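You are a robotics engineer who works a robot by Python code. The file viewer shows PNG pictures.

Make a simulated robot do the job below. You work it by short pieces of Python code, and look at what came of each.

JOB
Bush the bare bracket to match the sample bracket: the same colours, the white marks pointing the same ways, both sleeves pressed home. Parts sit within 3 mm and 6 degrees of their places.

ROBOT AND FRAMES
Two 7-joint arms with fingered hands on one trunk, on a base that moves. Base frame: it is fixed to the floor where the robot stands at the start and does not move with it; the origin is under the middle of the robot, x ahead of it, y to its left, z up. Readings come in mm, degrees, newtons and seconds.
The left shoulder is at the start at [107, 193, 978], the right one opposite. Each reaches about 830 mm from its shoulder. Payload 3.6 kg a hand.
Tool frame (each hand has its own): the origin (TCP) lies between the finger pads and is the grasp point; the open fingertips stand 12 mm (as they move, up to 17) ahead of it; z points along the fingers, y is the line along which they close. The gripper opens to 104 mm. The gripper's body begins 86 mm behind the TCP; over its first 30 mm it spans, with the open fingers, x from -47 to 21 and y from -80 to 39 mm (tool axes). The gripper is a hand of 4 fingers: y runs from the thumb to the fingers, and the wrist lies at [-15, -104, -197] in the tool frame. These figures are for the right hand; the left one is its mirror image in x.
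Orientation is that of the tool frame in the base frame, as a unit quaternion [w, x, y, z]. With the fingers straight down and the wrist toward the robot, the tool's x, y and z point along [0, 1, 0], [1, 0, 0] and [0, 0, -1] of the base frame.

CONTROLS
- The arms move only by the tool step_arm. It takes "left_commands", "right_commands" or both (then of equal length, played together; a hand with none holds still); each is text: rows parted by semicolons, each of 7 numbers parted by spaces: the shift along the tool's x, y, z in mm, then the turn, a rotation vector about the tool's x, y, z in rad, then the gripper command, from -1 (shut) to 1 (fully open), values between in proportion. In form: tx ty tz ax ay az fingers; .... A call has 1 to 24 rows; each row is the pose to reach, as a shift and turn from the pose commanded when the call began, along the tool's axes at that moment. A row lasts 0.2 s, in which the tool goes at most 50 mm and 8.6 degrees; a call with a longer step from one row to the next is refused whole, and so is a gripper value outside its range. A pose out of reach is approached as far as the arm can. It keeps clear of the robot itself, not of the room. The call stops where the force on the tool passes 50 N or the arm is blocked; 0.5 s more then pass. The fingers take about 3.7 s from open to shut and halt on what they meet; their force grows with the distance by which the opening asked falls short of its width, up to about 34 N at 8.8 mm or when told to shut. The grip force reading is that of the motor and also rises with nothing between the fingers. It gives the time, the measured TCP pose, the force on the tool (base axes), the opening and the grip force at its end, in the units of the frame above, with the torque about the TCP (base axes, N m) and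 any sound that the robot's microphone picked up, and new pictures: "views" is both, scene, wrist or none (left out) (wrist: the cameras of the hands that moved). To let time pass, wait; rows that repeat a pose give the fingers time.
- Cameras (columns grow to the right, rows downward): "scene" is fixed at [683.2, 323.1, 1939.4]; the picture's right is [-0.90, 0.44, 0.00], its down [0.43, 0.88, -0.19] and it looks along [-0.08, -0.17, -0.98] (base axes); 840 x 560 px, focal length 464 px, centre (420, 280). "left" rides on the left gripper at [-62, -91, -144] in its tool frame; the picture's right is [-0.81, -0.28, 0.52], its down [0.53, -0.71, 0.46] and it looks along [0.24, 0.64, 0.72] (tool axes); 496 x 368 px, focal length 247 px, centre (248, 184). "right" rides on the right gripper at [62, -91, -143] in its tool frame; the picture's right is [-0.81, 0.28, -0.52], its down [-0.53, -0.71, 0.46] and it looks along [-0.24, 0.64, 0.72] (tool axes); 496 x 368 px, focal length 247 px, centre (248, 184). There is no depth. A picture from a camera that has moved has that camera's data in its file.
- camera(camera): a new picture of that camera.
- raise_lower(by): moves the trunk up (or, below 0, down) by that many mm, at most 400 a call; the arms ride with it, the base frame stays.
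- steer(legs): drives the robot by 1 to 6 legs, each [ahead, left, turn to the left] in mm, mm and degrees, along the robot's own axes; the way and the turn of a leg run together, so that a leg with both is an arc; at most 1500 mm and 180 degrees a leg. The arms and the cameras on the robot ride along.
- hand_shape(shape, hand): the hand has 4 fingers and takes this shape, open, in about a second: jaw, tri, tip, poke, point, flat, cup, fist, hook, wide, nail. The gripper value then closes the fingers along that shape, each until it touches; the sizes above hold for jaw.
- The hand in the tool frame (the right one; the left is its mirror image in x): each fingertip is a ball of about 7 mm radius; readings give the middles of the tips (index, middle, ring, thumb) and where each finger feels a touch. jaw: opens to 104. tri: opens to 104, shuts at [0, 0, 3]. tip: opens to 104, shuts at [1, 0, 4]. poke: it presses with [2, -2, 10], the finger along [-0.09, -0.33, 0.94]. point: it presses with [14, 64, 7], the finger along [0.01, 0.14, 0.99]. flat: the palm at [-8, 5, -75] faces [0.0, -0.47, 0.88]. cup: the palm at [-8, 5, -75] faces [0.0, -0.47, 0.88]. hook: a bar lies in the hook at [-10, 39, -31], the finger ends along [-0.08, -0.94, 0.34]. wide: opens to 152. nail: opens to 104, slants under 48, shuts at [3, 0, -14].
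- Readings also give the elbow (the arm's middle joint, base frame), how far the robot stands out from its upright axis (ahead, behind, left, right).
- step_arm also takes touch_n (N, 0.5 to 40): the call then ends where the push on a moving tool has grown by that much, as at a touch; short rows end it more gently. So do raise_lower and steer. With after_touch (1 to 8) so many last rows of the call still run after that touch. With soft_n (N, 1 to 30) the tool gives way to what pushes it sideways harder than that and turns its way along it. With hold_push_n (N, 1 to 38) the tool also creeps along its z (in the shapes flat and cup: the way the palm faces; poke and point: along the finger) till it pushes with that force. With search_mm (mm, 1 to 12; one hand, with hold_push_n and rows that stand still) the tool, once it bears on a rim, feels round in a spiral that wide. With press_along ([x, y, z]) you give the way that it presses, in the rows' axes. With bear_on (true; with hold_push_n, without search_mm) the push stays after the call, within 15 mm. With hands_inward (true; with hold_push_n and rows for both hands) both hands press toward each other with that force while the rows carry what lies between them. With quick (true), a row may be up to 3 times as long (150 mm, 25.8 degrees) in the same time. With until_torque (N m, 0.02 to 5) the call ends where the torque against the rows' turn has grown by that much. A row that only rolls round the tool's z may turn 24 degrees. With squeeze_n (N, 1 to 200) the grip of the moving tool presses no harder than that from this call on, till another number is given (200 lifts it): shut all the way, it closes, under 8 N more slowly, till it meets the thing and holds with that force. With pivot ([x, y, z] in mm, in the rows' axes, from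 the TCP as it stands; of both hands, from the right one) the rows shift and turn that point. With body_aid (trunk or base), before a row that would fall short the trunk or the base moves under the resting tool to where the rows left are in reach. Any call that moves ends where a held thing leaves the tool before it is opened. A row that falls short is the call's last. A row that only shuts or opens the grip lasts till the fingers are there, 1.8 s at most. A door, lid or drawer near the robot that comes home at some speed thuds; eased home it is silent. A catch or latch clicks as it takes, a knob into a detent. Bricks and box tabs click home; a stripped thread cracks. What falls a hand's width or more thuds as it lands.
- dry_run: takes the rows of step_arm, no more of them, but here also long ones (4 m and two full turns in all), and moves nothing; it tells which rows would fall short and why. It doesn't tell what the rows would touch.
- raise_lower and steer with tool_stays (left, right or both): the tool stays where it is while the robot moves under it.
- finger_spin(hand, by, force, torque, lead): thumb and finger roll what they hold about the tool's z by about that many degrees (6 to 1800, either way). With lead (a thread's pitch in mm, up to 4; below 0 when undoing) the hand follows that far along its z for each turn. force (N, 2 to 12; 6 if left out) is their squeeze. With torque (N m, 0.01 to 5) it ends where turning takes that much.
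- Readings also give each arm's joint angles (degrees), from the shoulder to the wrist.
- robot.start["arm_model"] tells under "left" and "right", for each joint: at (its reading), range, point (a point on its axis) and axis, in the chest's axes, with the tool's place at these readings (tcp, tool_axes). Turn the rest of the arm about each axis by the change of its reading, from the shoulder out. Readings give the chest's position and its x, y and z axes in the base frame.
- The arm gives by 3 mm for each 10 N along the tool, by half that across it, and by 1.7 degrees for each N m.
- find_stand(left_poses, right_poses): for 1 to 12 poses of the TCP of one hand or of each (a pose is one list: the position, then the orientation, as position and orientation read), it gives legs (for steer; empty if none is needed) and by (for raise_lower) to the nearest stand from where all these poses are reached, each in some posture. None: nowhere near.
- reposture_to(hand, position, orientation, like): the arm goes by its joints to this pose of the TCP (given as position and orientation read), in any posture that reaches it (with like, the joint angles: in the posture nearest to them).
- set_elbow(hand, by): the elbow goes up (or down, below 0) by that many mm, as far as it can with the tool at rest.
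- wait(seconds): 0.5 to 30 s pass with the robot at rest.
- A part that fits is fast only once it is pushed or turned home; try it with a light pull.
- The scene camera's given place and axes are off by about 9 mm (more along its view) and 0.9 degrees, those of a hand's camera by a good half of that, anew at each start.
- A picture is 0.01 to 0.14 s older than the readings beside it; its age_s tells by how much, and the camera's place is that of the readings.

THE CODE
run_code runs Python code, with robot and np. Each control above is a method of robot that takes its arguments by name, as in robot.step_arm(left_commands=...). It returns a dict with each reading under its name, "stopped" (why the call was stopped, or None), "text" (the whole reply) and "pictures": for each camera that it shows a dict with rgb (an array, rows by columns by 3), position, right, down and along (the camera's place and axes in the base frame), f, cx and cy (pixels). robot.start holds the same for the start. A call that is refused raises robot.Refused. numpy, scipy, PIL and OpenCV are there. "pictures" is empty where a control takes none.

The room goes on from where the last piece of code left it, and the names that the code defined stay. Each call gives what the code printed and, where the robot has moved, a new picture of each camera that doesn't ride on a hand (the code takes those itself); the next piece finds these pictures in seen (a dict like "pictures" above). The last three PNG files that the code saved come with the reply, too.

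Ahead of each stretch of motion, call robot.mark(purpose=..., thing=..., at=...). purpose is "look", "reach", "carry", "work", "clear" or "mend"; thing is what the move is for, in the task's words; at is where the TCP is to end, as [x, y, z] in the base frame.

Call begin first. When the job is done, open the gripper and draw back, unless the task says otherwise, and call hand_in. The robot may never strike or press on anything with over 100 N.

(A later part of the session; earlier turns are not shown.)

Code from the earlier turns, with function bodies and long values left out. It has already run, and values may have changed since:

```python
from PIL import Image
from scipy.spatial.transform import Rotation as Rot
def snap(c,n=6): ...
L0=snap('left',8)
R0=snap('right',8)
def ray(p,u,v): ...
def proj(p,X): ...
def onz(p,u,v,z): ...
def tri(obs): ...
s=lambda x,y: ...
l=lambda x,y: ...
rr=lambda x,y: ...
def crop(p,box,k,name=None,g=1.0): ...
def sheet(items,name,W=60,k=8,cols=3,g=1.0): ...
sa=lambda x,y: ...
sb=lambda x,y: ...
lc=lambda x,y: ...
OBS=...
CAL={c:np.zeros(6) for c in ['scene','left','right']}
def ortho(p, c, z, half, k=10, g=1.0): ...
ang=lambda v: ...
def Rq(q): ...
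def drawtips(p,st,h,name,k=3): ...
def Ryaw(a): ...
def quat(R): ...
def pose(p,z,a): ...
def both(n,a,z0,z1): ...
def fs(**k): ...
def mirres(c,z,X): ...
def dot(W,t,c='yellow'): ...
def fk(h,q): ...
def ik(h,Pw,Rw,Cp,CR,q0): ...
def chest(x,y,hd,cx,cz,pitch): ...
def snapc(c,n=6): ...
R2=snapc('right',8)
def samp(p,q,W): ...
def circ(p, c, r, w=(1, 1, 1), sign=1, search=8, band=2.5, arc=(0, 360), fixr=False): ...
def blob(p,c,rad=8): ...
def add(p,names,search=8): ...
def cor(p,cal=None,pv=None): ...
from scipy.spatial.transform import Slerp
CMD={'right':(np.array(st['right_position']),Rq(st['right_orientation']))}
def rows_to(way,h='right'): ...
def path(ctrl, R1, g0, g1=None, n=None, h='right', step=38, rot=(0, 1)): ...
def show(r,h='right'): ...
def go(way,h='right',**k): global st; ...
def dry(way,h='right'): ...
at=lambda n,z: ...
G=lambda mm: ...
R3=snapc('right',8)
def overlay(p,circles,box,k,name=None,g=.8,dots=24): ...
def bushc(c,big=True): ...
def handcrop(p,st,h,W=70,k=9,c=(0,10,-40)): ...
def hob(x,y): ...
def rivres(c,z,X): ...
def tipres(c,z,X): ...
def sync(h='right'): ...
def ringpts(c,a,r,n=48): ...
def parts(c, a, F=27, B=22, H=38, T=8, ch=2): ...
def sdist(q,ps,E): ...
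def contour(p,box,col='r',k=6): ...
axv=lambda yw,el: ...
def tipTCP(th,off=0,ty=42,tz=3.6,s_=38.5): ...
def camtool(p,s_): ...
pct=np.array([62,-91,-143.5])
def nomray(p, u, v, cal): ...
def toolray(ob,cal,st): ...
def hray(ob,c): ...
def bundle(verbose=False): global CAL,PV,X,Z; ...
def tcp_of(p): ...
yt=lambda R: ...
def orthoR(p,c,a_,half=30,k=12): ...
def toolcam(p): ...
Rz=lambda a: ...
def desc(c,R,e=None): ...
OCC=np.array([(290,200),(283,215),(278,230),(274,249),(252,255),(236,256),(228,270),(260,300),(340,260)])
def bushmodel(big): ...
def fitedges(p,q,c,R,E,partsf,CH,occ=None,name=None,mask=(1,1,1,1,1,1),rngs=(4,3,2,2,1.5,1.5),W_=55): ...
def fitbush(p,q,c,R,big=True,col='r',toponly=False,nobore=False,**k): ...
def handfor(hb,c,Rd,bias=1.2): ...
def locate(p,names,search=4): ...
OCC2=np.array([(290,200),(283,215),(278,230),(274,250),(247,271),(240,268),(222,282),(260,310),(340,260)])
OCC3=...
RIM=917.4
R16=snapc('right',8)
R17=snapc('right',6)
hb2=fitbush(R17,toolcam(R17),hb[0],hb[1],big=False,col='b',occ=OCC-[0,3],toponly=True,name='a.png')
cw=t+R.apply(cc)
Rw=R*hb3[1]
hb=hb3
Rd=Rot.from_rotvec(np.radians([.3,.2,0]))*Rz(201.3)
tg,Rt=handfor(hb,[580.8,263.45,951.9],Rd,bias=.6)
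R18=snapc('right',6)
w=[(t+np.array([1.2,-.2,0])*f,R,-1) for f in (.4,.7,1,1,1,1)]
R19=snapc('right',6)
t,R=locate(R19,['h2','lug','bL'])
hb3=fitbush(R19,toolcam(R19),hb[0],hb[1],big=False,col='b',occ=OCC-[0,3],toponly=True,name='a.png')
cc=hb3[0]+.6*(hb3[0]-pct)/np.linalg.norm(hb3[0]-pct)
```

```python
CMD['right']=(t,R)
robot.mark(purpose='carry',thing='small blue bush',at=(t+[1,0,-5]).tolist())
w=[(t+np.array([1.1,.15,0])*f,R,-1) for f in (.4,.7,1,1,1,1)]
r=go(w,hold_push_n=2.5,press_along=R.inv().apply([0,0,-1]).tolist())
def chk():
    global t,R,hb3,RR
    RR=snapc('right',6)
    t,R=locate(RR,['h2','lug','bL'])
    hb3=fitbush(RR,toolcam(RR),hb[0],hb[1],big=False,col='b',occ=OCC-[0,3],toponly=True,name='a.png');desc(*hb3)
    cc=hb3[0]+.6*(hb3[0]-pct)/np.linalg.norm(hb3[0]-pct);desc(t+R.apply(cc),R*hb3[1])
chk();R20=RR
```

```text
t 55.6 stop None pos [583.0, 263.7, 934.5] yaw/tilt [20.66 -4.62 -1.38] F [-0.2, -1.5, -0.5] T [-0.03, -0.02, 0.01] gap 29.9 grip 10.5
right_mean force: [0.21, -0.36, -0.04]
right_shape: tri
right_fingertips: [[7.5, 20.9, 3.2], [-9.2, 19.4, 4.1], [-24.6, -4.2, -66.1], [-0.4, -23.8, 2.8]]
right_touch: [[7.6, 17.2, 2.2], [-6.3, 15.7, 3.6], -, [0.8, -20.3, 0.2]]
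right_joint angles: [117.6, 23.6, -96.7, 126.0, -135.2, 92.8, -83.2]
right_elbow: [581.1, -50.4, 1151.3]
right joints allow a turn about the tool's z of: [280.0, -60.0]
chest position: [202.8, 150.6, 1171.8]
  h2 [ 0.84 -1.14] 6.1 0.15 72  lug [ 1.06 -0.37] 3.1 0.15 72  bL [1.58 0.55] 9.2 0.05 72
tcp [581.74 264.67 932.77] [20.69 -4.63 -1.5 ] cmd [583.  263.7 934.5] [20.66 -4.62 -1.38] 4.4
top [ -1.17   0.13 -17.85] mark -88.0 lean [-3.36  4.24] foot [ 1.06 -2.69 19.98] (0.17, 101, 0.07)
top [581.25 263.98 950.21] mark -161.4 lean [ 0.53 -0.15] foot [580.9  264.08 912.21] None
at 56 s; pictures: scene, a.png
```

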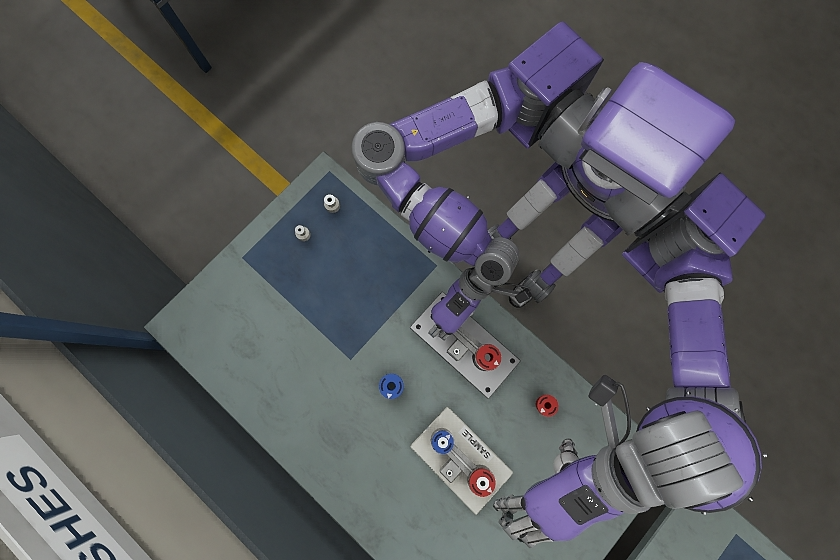

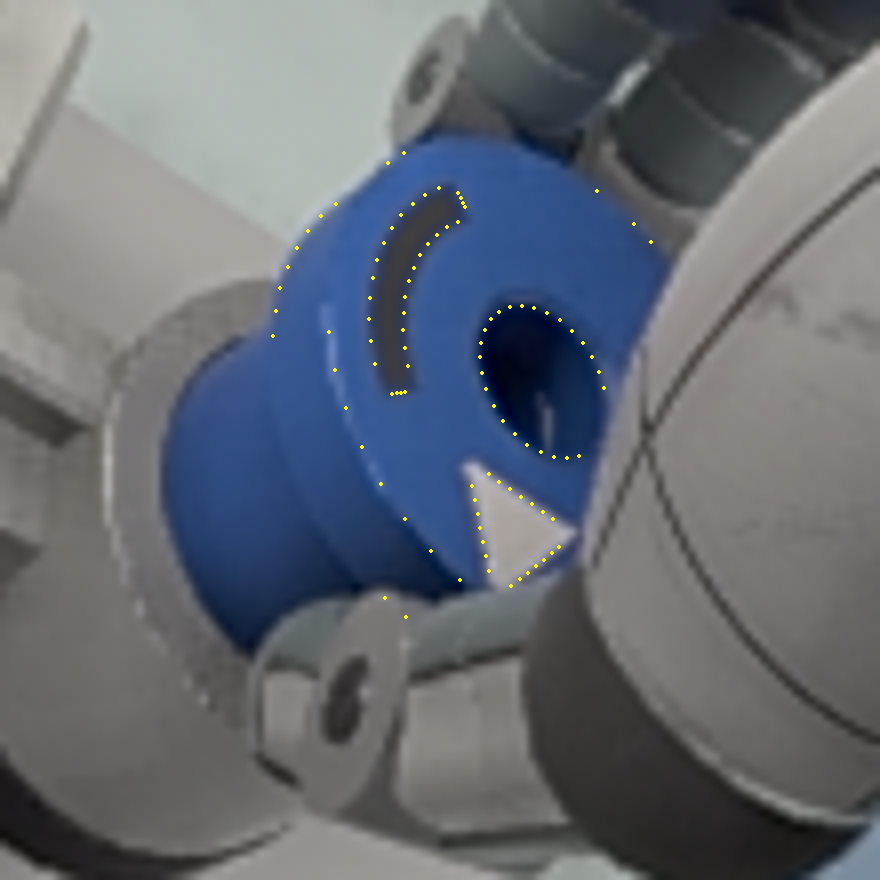

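```python
CMD['right']=(t,R);cb=np.array([581.1,264,t[2]])
robot.mark(purpose='carry',thing='small blue bush',at=(t+[0,0,-3]).tolist())
w=[(cb+Rz(2.6*f).apply(t-cb)-[0,0,2.7*f],Rz(2.6*f)*R,-1) for f in (.4,.75,1)]
r=go(w,touch_n=4)
chk();R21=RR
```

```text
t 56.5 stop None pos [581.5, 263.0, 931.5] yaw/tilt [23.13 -4.93 -1.47] F [0.8, -0.8, 0.4] T [-0.03, 0.01, -0.01] gap 29.9 grip 10.8
right_shape: tri
right_fingertips: [[7.5, 20.9, 3.2], [-9.2, 19.4, 4.1], [-24.6, -4.2, -66.1], [-0.4, -23.8, 2.8]]
right_touch: [[7.4, 17.6, 2.3], [-6.2, 16.7, 3.3], -, [0.8, -19.6, 0.3]]
right_joint angles: [117.5, 24.3, -97.4, 126.6, -136.2, 91.1, -85.0]
right_elbow: [580.8, -55.3, 1150.3]
right joints allow a turn about the tool's z of: [280.0, -60.0]
chest position: [202.9, 150.7, 1171.8]
  h2 [ 1.78 -0.54] 6.0 0.1 72  lug [ 0.69 -0.26] 3.0 0.1 72  bL [1.29 0.04] 9.1 0.05 72
tcp [581.23 264.47 930.25] [23.02 -4.94 -1.36] cmd [581.71 264.7  930.07] [23.3  -4.69 -1.29] 3.8
top [ -1.23   0.22 -17.84] mark -88.1 lean [-3.22  4.27] foot [ 0.91 -2.61 19.99] (0.16, 99, 0.04)
top [580.8  263.76 947.69] mark -159.0 lean [0.26 0.07] foot [580.63 263.71 909.69] None
at 56 s; pictures: scene, a.png
```

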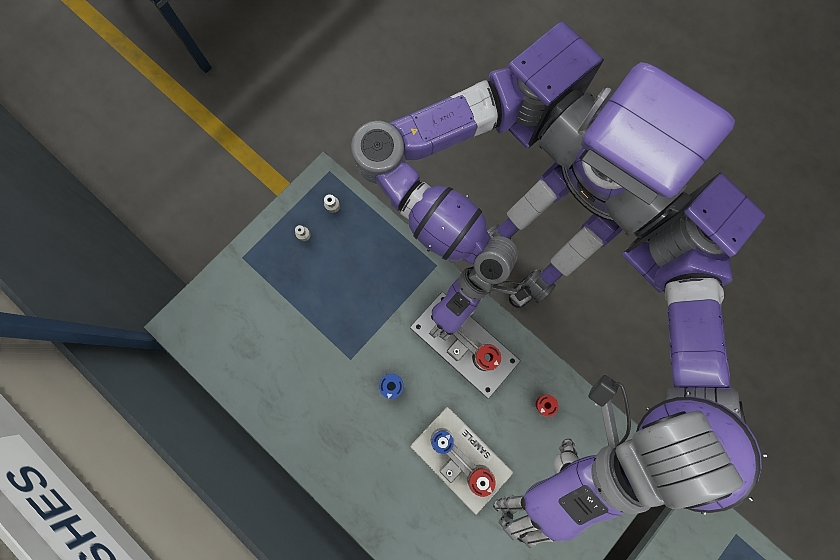

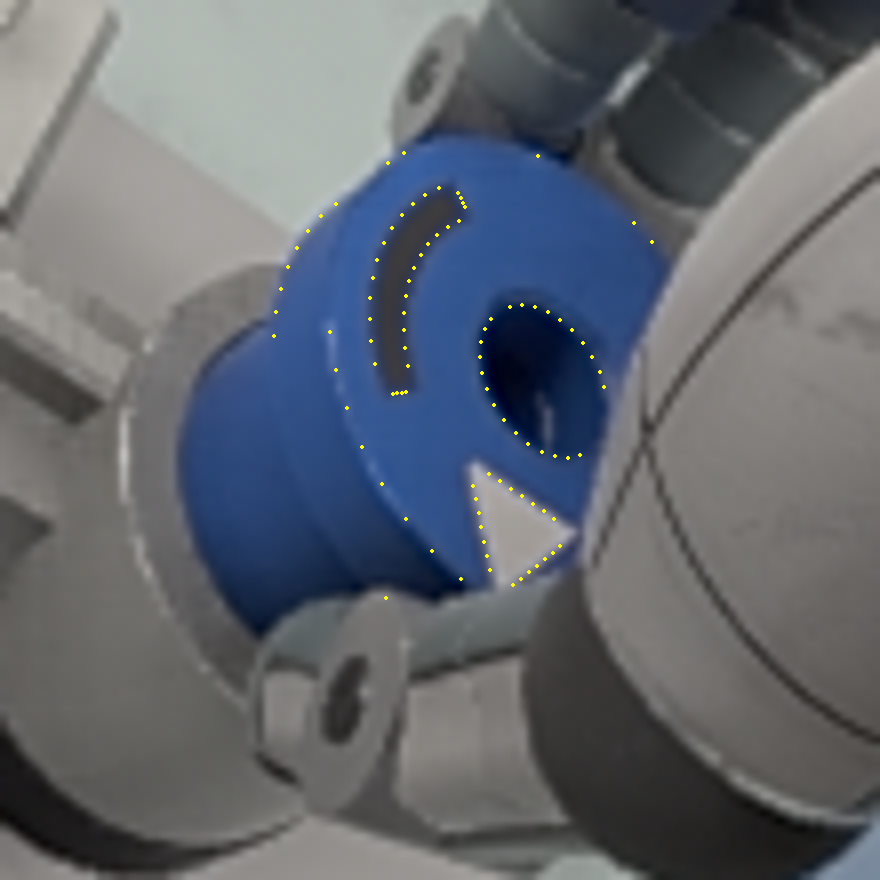

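```python
CMD['right']=(t,R)
robot.mark(purpose='clear',thing='small blue bush',at=t.tolist())
r=go([(t,R,G(54))])
R22=snapc('right',2);R22=snapc('right',6)
t,R=locate(R22,['h2','lug','bL'])
desc(*fitbush(R22,cor(R22),at('eS',928),Rz(201),big=False,col='b',toponly=True,occ=OCC2-[0,5],name='b.png'))
```

```text
t 57.9 stop None pos [581.3, 263.1, 931.4] yaw/tilt [23.13 -4.93 -1.47] F [-0.4, -0.6, 1.2] T [-0.03, 0.01, 0.02] gap 52.3 grip 0.1
right_mean force: [0.4, 0.07, -0.32]
right_shape: tri
right_fingertips: [[8.1, 33.1, 4.2], [-8.6, 33.7, 3.9], [-24.7, -7.1, -56.5], [-0.1, -35.3, 3.6]]
right_joint angles: [117.5, 24.4, -97.4, 126.6, -136.1, 91.1, -85.0]
right_elbow: [580.8, -55.3, 1150.3]
right joints allow a turn about the tool's z of: [280.0, -60.0]
chest position: [202.8, 150.7, 1171.8]
  h2 [ 1.64 -0.74] 6.1 0.15 72  lug [ 1.39 -0.21] 3.1 0.1 72  bL [2.08 0.4 ] 9.1 0.06 72
tcp [581.   264.66 929.67] [23.13 -4.92 -1.39] cmd [581.23 264.47 930.25] [23.02 -4.94 -1.36] 4.1
top [581.15 263.67 926.93] mark -160.0 lean [ 0.55 -0.01] foot [580.79 263.67 888.93] (0.16, 155, 0.06)
at 58 s; pictures: scene, b.png
```

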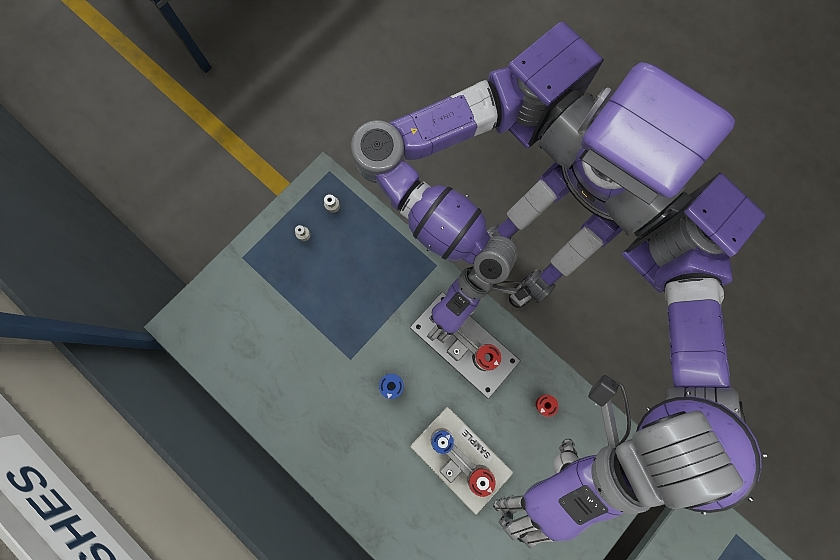

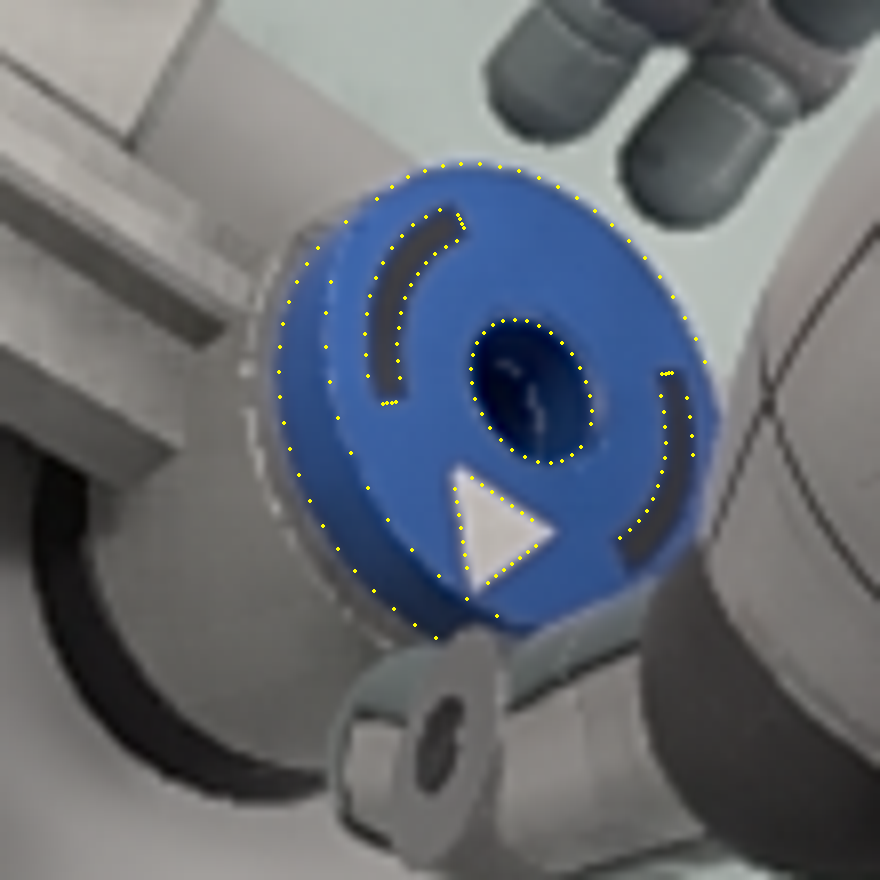

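```python
CMD['right']=(t,R);Rp=Ryaw(22)
robot.mark(purpose='work',thing='small blue bush',at=at('eS',938).tolist())
r=go([(at('eS',938),Slerp([0,1],Rot.concatenate([R,Rp]))(.6),G(54)),(at('eS',943),Rp,G(52)),(at('eS',943),Rp,G(17))])
p0=CMD['right'][0]
r=go([(p0,Rp,G(17))]*8,hold_push_n=22)
R23=snapc('right',6)
t,R=locate(R23,['h2','lug','bL'])
overlay(R23,[(at('eS',925.6),23,'yellow'),(at('eS',RIM),23,'yellow'),(at('eS',RIM),24.7,'cyan')],(200,185,290,280),10,'b.png')
desc(*fitbush(R23,cor(R23),at('eS',926),Rz(200),big=False,col='b',toponly=True,occ=OCC3))
```

```text
t 60.2 stop None pos [582.5, 263.3, 944.7] yaw/tilt [22.18  0.19 -0.29] F [0.0, -0.8, -0.3] T [0.0, 0.02, -0.01] gap 15.5 grip 0.0
right_shape: tri
right_fingertips: [[8.1, 14.5, 3.7], [-8.3, 13.9, 4.4], [-24.7, -7.1, -56.5], [-0.3, -14.3, 3.2]]
right_joint angles: [118.3, 26.3, -93.6, 125.1, -129.2, 88.9, -87.1]
right_elbow: [582.3, -65.1, 1158.5]
right joints allow a turn about the tool's z of: [290.0, -60.0]
chest position: [202.8, 150.7, 1171.8]
t 62.3 stop None pos [579.4, 263.6, 939.3] yaw/tilt [22.27  0.29  0.19] F [-4.1, -2.4, 22.0] T [-0.14, 0.39, 0.0] gap 16.0 grip 2.0
right_mean force: [-1.03, -1.79, 17.39]
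right_shape: tri
right_fingertips: [[8.7, 12.6, 2.7], [-9.2, 12.0, 3.1], [-24.7, -6.9, -57.7], [-0.8, -15.4, 1.7]]
right_touch: [-, -, -, [1.8, -18.2, 11.8]]
right_joint angles: [117.4, 26.3, -94.1, 125.0, -130.4, 88.2, -86.8]
right_elbow: [580.9, -61.9, 1152.5]
right joints allow a turn about the tool's z of: [290.0, -60.0]
chest position: [201.0, 149.8, 1171.8]
heard: snap
  h2 [-1.12 -0.81] 6.0 0.15 72  lug [-1.23 -0.2 ] 3.1 0.1 72  bL [-0.72  0.61] 9.1 0.1 72
tcp [580.45 264.76 938.  ] [22.28  0.11  0.2 ] cmd [579.4 263.6 939.3] [22.27  0.29  0.19] 4.4
top [580.41 263.57 926.72] mark -161.3 lean [2.24 1.  ] foot [578.92 262.91 888.75] (0.16, 95, 0.14)
at 62 s; pictures: scene, b.png
```

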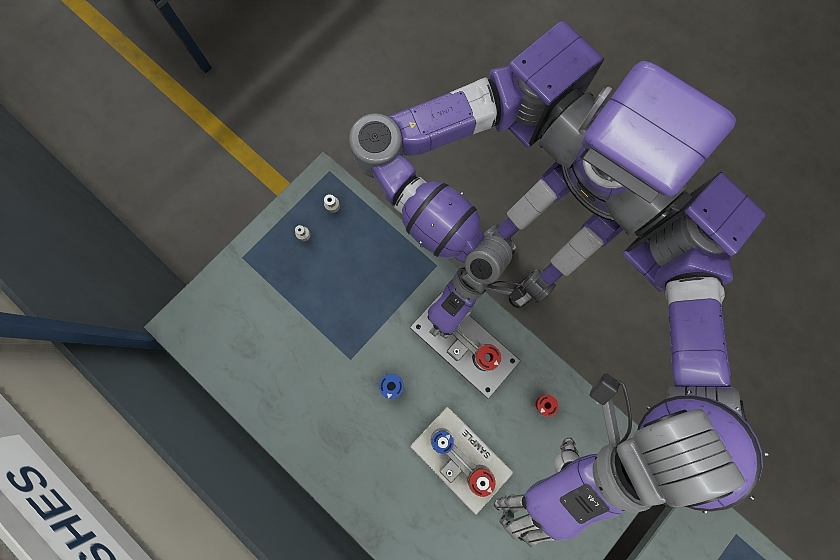

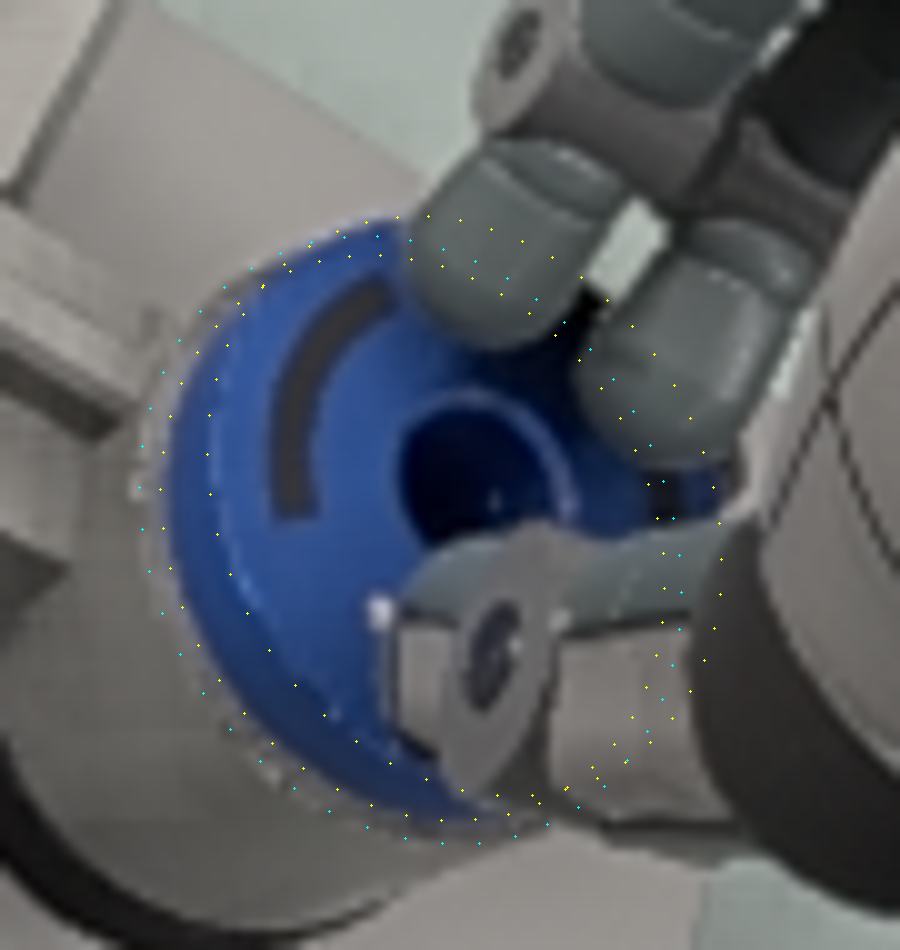

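```python
def slc(c,big=True):
    F,B=(13,9) if big else (11,7);c=np.array(c);dz=lambda z:c-[0,0,z]
    return [(c,F,'yellow'),(dz(3),F,'yellow'),(dz(22),B,'cyan'),(dz(22),B+10,'cyan'),(dz(42),B+10,'red')]
ims=[]
for p,n,W in [(L0,'slS',50),(R0,'slL',40),(R2,'slL',40),(R16,'slL',50),(R17,'slL',50),(R23,'slL',50)]:
    u,v=proj(cor(p),X[n]-[0,0,20]).astype(int);ims.append(overlay(p,slc(X[n],n=='slL'),(u-W//2,v-W//2,u+W//2,v+W//2),600//W,dots=12))
out=Image.new('RGB',(1800,1200))
for i,im in enumerate(ims): out.paste(im,(600*(i%3),600*(i//3)))
out.save('a.png');print(X['slL'],X['slS'])
```

```text
[ 700.18 -120.06  901.55] [793.41 -83.54 901.55]
at 62 s; pictures: a.png
```

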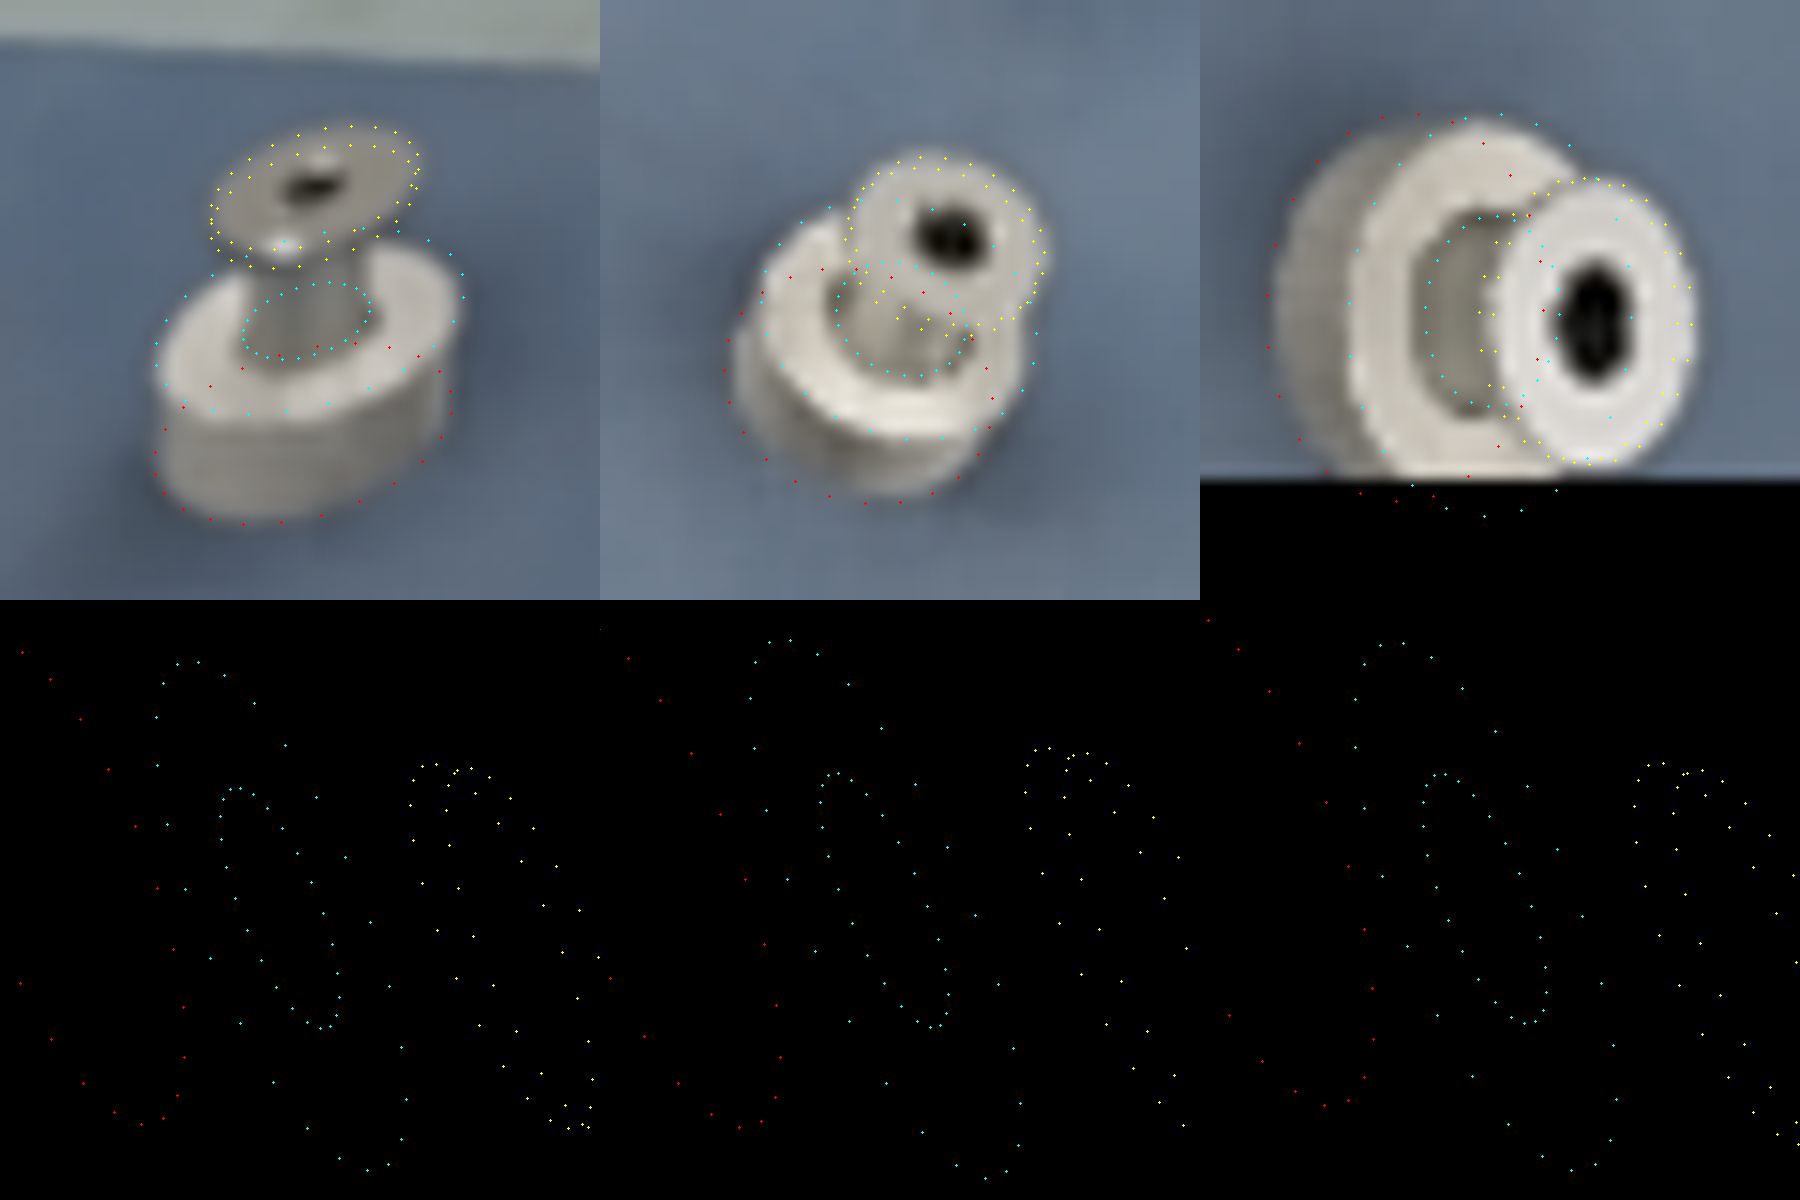

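```python
CMD['right']=(t+[1,0,-9.4],Rp)
Rg=Ryaw(5)
robot.mark(purpose='reach',thing='large sleeve',at=at('slL',892.5).tolist())
w=path([t+[0,0,50],at('slL',990),at('slL',927)],Rg,G(18),G(44));w=[(a,b,min(G(44),G(18)+(c-G(18))*1.4)) for a,b,c in w]
r=go(w)
R24=snapc('right',8);st24=r;S24=snapc('scene',4)
drawtips(R24,r,'right','a.png')
desc(*fitbush(S24,cor(S24),at('eL',925.6),Rz(113),toponly=True,mask=(1,1,0,0,0,1),rngs=(1.5,1,1)))
desc(*fitbush(S24,cor(S24),at('eS',925.6),Rz(200),big=False,col='b',toponly=True,mask=(1,1,0,0,0,1),rngs=(1.5,1,1)))
overlay(R24,slc(X['slL']),(195,195,275,275),12,'b.png')
```

```text
t 65.8 stop None pos [699.4, -122.5, 928.3] yaw/tilt [ 5.03  0.   -0.  ] F [0.3, 0.4, 0.8] T [-0.02, -0.01, -0.01] gap 42.5 grip 0.2
right_shape: tri
right_fingertips: [[9.1, 29.2, 3.7], [-9.2, 29.0, 3.6], [-25.1, -6.7, -54.8], [-0.3, -30.3, 2.9]]
right_joint angles: [113.2, 90.8, -91.8, 120.3, -120.9, 56.7, -130.8]
right_elbow: [374.0, -326.4, 1157.8]
right joints allow a turn about the tool's z of: [320.0, -20.0]
chest position: [202.8, 149.3, 1171.9]
top [538.02 370.98 925.6 ] mark 113.7 lean [0. 0.] foot [538.02 370.98 887.6 ] (0.12, 181, -0.07)
top [580.43 263.64 925.6 ] mark -159.6 lean [0. 0.] foot [580.43 263.64 887.6 ] (0.12, 180, 0.02)
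at 66 s; pictures: scene, a.png, b.png
```

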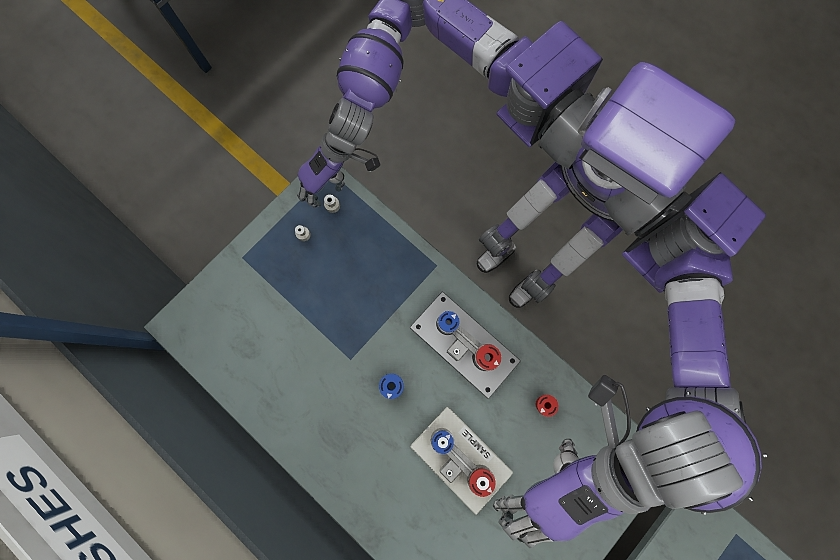

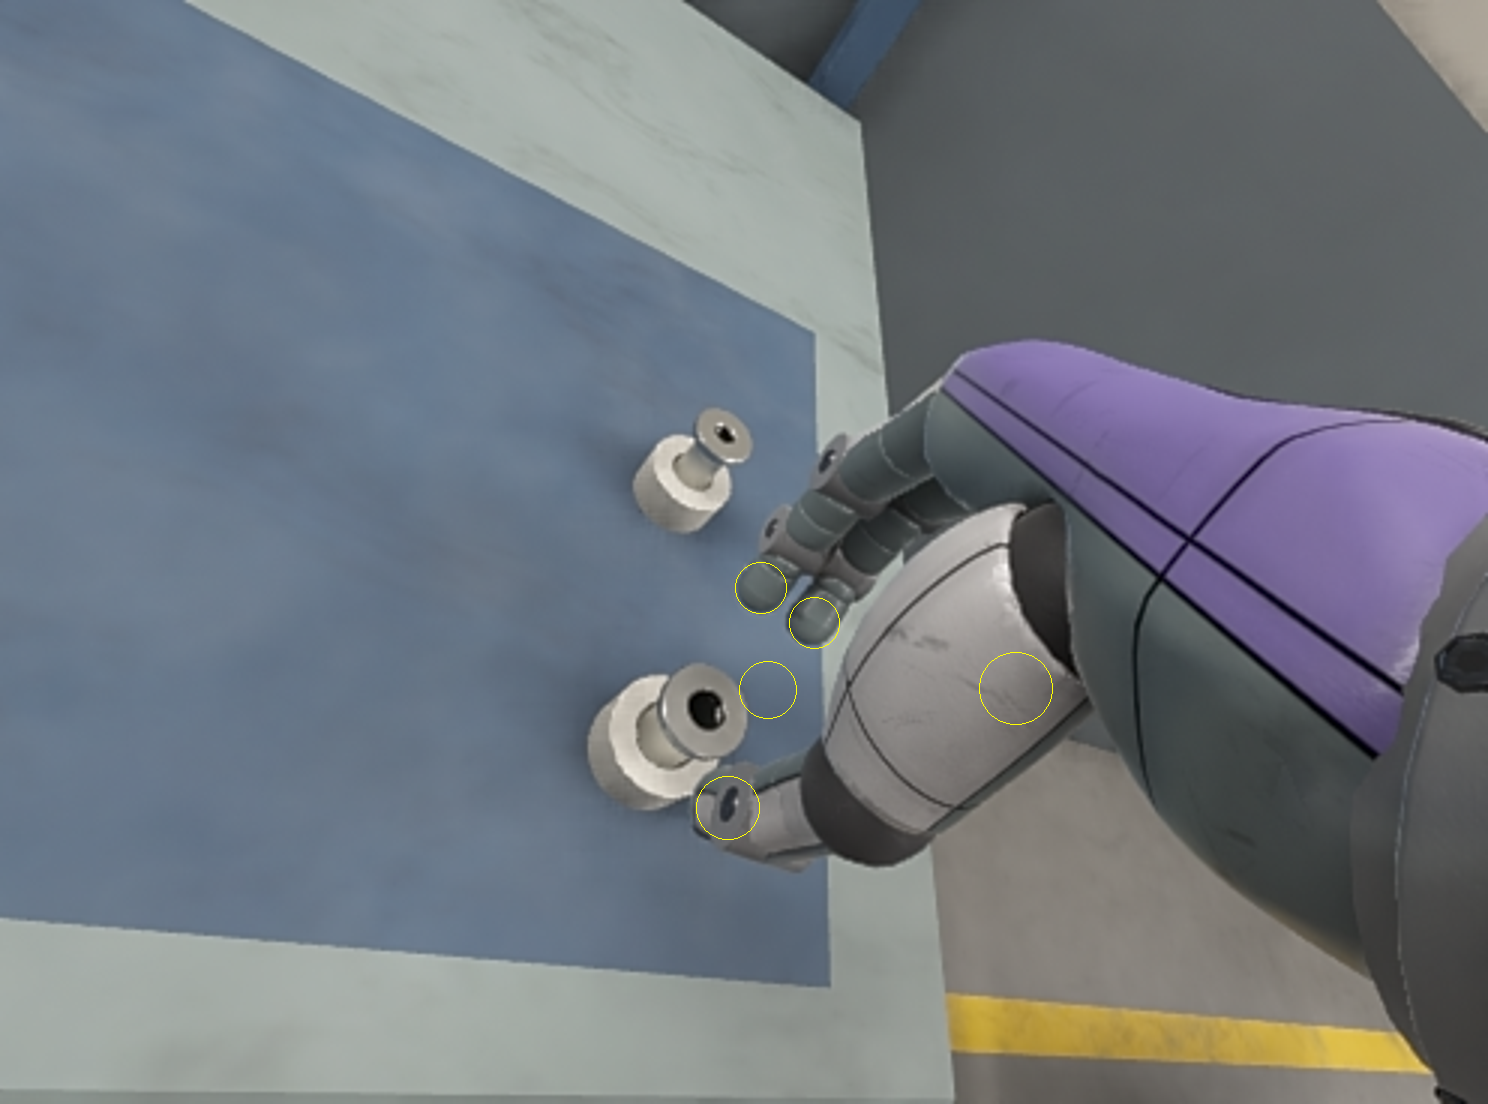

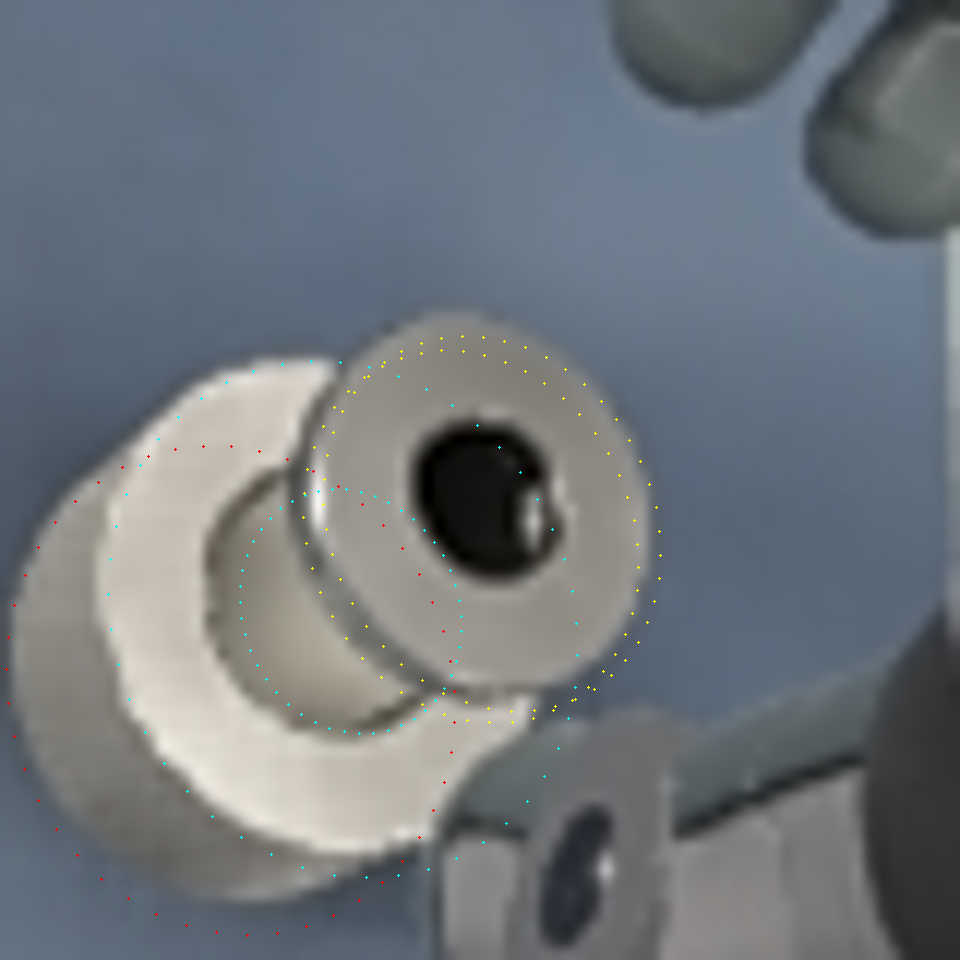

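```python
add(R24,['slL','slS'],4)
OBS['A'].append((R24,831/3,987/3,.4));OBS['B'].append((R24,815.5/3,332/3,.4));OBS['T2'].append((R24,860.5/3,122/3,.6))
Xold=dict(X);CALold={k:v.copy() for k,v in CAL.items()}
sd=bundle()
for n in ['slL','slS','eS','eL','h2','lug']: print(n,X[n],X[n]-Xold[n])
t,R=tcp_of(R24);print(t,yt(R),CMD['right'][0])
for n,F in (('slL',12.8),('slS',10.8)):
    print(circ(R24,X[n]+[0,0,.3],F,(1,0,-1),-1,0,1.5,arc=(-130,20)))
    for dz in (22,23,24,25): print(dz,circ(R24,X[n]-[0,0,dz],F+5.5,(1,1,1),-1,0,2,arc=(40,210)))
def slc(c,big=True):
    F,B=(12.8,8.8) if big else (10.8,6.8);c=np.array(c);dz=lambda z:c-[0,0,z]
    return [(c,F,'yellow'),(dz(3),F,'yellow'),(dz(24),B,'cyan'),(dz(24),B+9.5,'cyan'),(dz(42),B+9.5,'red')]
overlay(R24,slc(X['slL']),(190,205,265,280),12,'b.png');overlay(R24,slc(X['slS'],False),(205,128,260,183),16,'a.png')
```

```text
slL [ 700.92 -118.85  901.55] d [0.74 1.2 ] 5.73 0.11 72
slS [794.42 -83.11 901.55] d [1.01 0.43] 2.96 0.22 72
75.6 [-3.43  1.53 -4.04  0.18 -0.17  0.33] sd [0.58 0.58 1.06 0.08 0.08 0.07] 
 {'bt': (898.0, 1.2), 'e': (916.1, 1.2), 'h': (874.2, 1.2), 'lug': (909.7, 1.4), 'mat': (859.3, 1.3), 'pl': (873.7, 1.4), 'sP': (869.0, 1.4), 'sl': (901.3, 1.2), 'slug': (900.0, 100.0), 'st': (915.5, 1.4)}
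slL [ 700.32 -119.8   901.26] [ 0.14  0.26 -0.28]
slS [793.54 -83.58 901.26] [ 0.13 -0.04 -0.28]
eS [580.78 263.89 916.07] [-0.02 -0.01  0.13]
eL [538.83 371.08 916.07] [0.12 0.02 0.13]
h2 [563.92 208.81 874.18] [0.12 0.08 0.14]
lug [593.85 329.23 909.71] [0.1  0.04 0.14]
[ 699.45 -122.03  928.29] [ 5.09  0.09 -0.12] [ 700.18 -120.06  927.  ]
(array([ 700.1 , -119.53,  901.56]), np.float64(12.953234162632684), np.float64(0.0511848791283569), 72)
22 (array([ 699.38, -118.89,  879.26]), np.float64(18.028333019150523), np.float64(0.1479231815138462), 72)
23 (array([ 699.9 , -119.16,  878.26]), np.float64(18.11826578057337), np.float64(0.1491925307133961), 72)
24 (array([ 700.42, -119.45,  877.26]), np.float64(18.21736825878671), np.float64(0.14513275358646638), 72)
25 (array([ 700.94, -119.72,  876.26]), np.float64(18.304313307972244), np.float64(0.14886300570927347), 72)
(array([792.92, -82.64, 901.56]), np.float64(11.533540582958048), np.float64(0.09332135178361156), 72)
22 (array([791.92, -83.21, 879.26]), np.float64(16.284706329837284), np.float64(0.1447445489847432), 72)
23 (array([792.93, -83.31, 878.26]), np.float64(16.371566248721177), np.float64(0.1521801313122637), 72)
24 (array([793.93, -83.4 , 877.26]), np.float64(16.458026095316594), np.float64(0.14745630036985702), 72)
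25 (array([794.93, -83.49, 876.26]), np.float64(16.54199283174761), np.float64(0.14675513612942126), 72)
at 66 s; pictures: b.png, a.png
```

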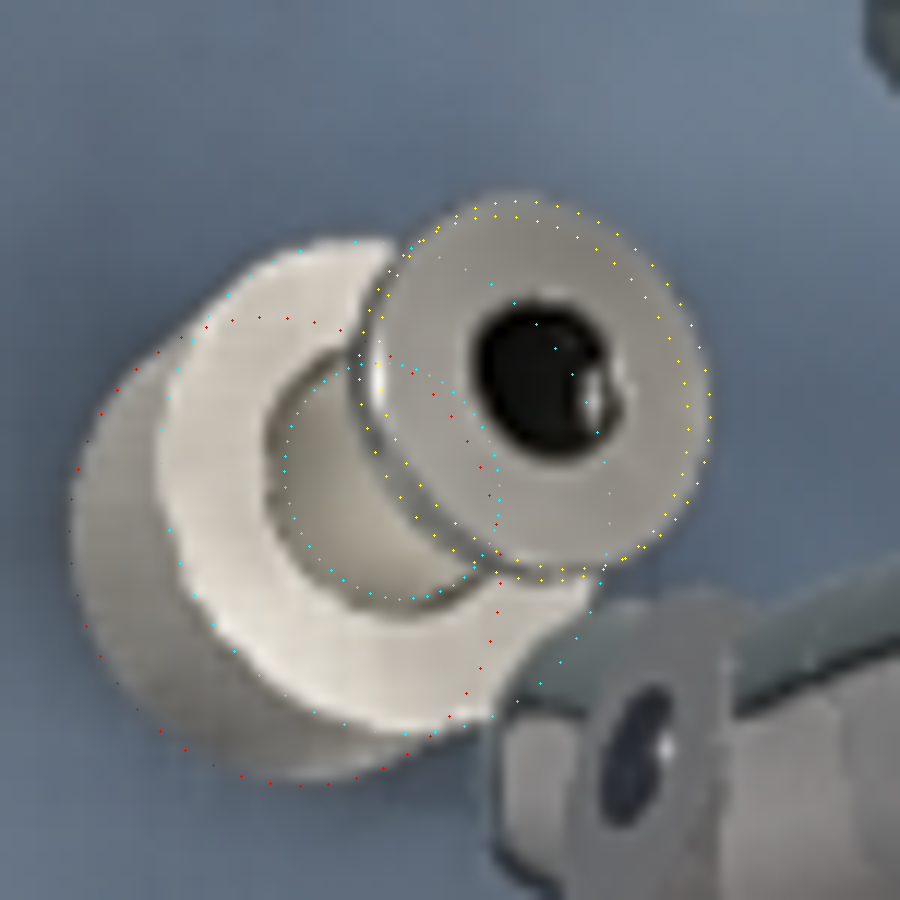

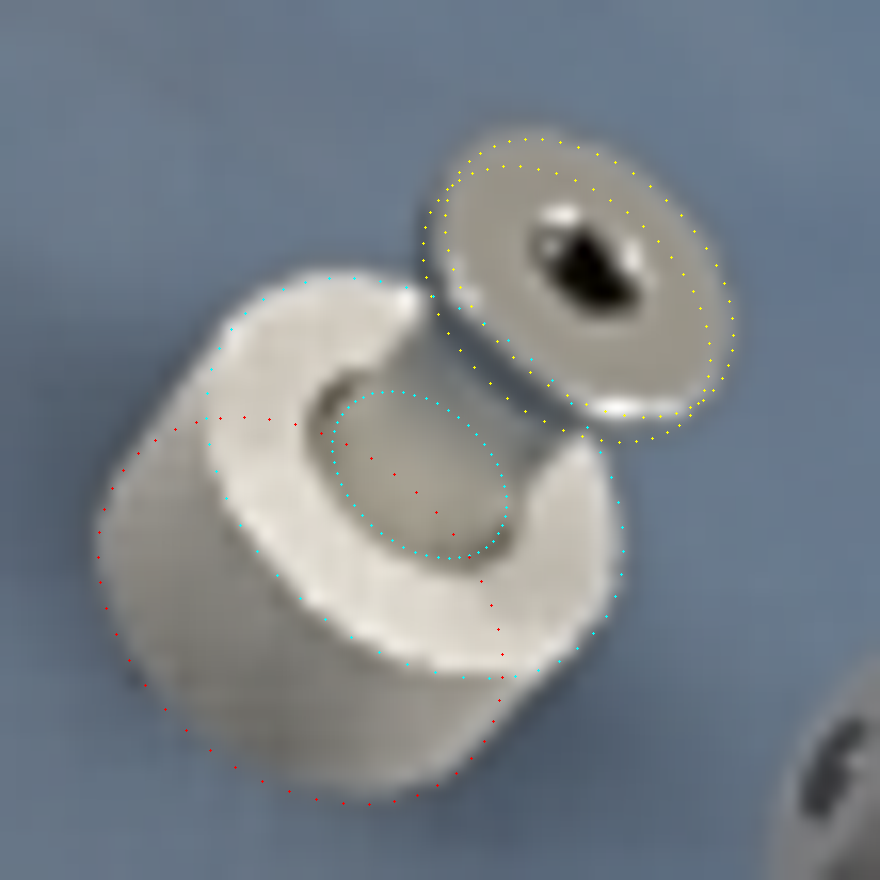

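```python
CMD['right']=(t,R)
tg=np.array([700.2,-119.6,892.2])-Rg.apply([0,.8,0])
robot.mark(purpose='reach',thing='large sleeve',at=tg.tolist())
r=go([(np.r_[tg[:2],z],Rg,G(gp)) for z,gp in ((921,43),(909,43),(898,39),(892.2,36))]+[(tg,Rg,-1)],squeeze_n=10)
R25=snapc('right',2);R25=snapc('right',6);st25=r
crop(R25,(200,175,310,285),9,'a.png',g=.7)
```

```text
t 68.9 stop None pos [702.3, -118.7, 893.5] yaw/tilt [ 5.03 -0.08 -0.08] F [0.8, -0.3, 0.0] T [-0.05, 0.0, -0.01] gap 10.6 grip 10.2
right_shape: tri
right_fingertips: [[9.3, 11.3, 3.4], [-8.7, 10.6, 4.2], [-24.5, -6.7, -60.5], [0.1, -13.7, 1.6]]
right_touch: [[6.8, 6.8, 3.2], [-6.5, 6.2, 3.6], -, [-0.3, -9.4, 0.5]]
right_joint angles: [108.8, 89.0, -94.4, 118.9, -127.1, 51.9, -126.1]
right_elbow: [383.8, -320.9, 1156.1]
right joints allow a turn about the tool's z of: [320.0, -20.0]
chest position: [202.9, 149.3, 1171.9]
at 69 s; pictures: scene, a.png
```

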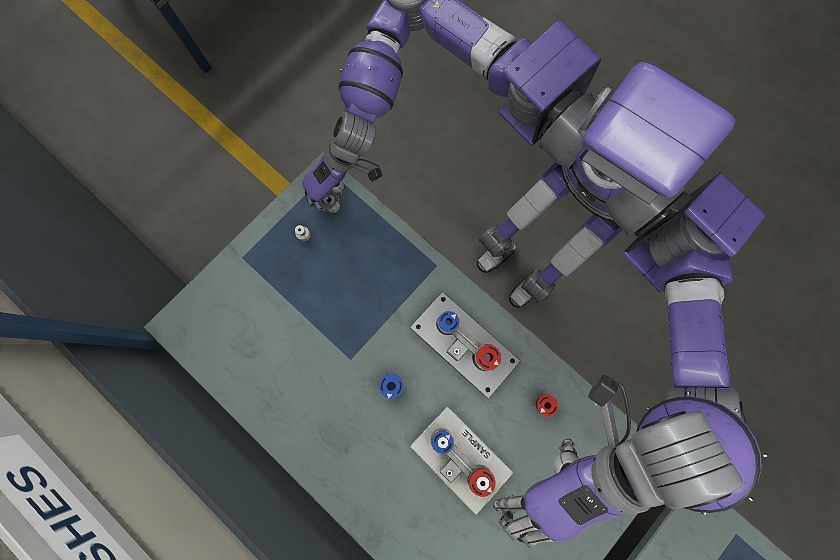

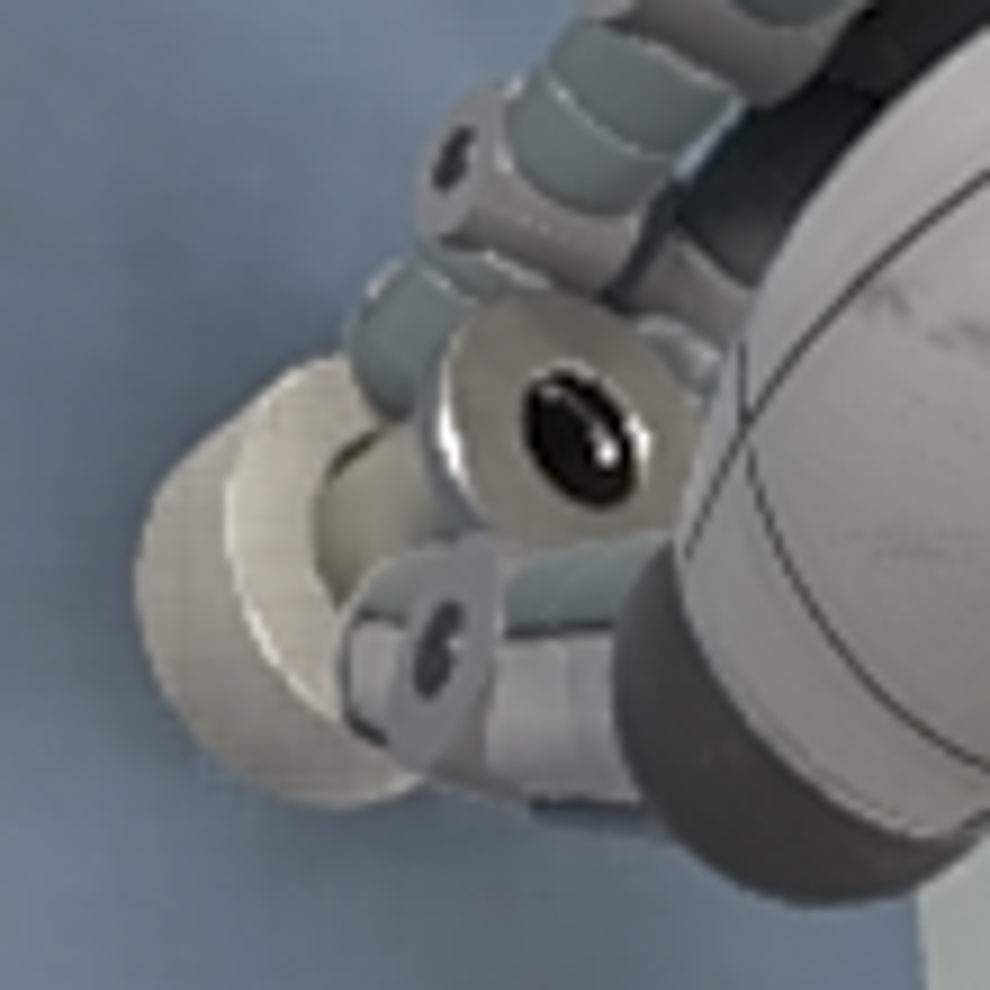

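```python
robot.mark(purpose='carry',thing='large sleeve',at=at('eL',939).tolist())
p0=CMD['right'][0]
r=go([(p0+[0,0,z],Rg,-1) for z in (4,11,20,31,42)])
R26=snapc('right',10);st26=r
crop(R26,(190,185,300,295),10,'a.png',g=.7)
```

```text
t 70.3 stop None pos [700.7, -118.6, 933.8] yaw/tilt [ 5.03 -0.08 -0.08] F [-0.5, 0.2, -0.2] T [-0.01, 0.03, 0.0] gap 10.7 grip 9.7
right_shape: tri
right_fingertips: [[9.3, 10.0, 3.9], [-8.7, 10.6, 4.2], [-25.4, -5.5, -64.5], [0.1, -13.7, 1.6]]
right_touch: [[6.7, 7.1, 1.7], [-5.5, 5.8, 3.9], -, [0.0, -9.8, 1.1]]
right_joint angles: [111.8, 90.4, -89.4, 120.6, -120.6, 57.9, -130.6]
right_elbow: [375.5, -325.4, 1159.3]
right joints allow a turn about the tool's z of: [320.0, -20.0]
chest position: [202.7, 149.4, 1171.9]
at 70 s; pictures: scene, a.png
```

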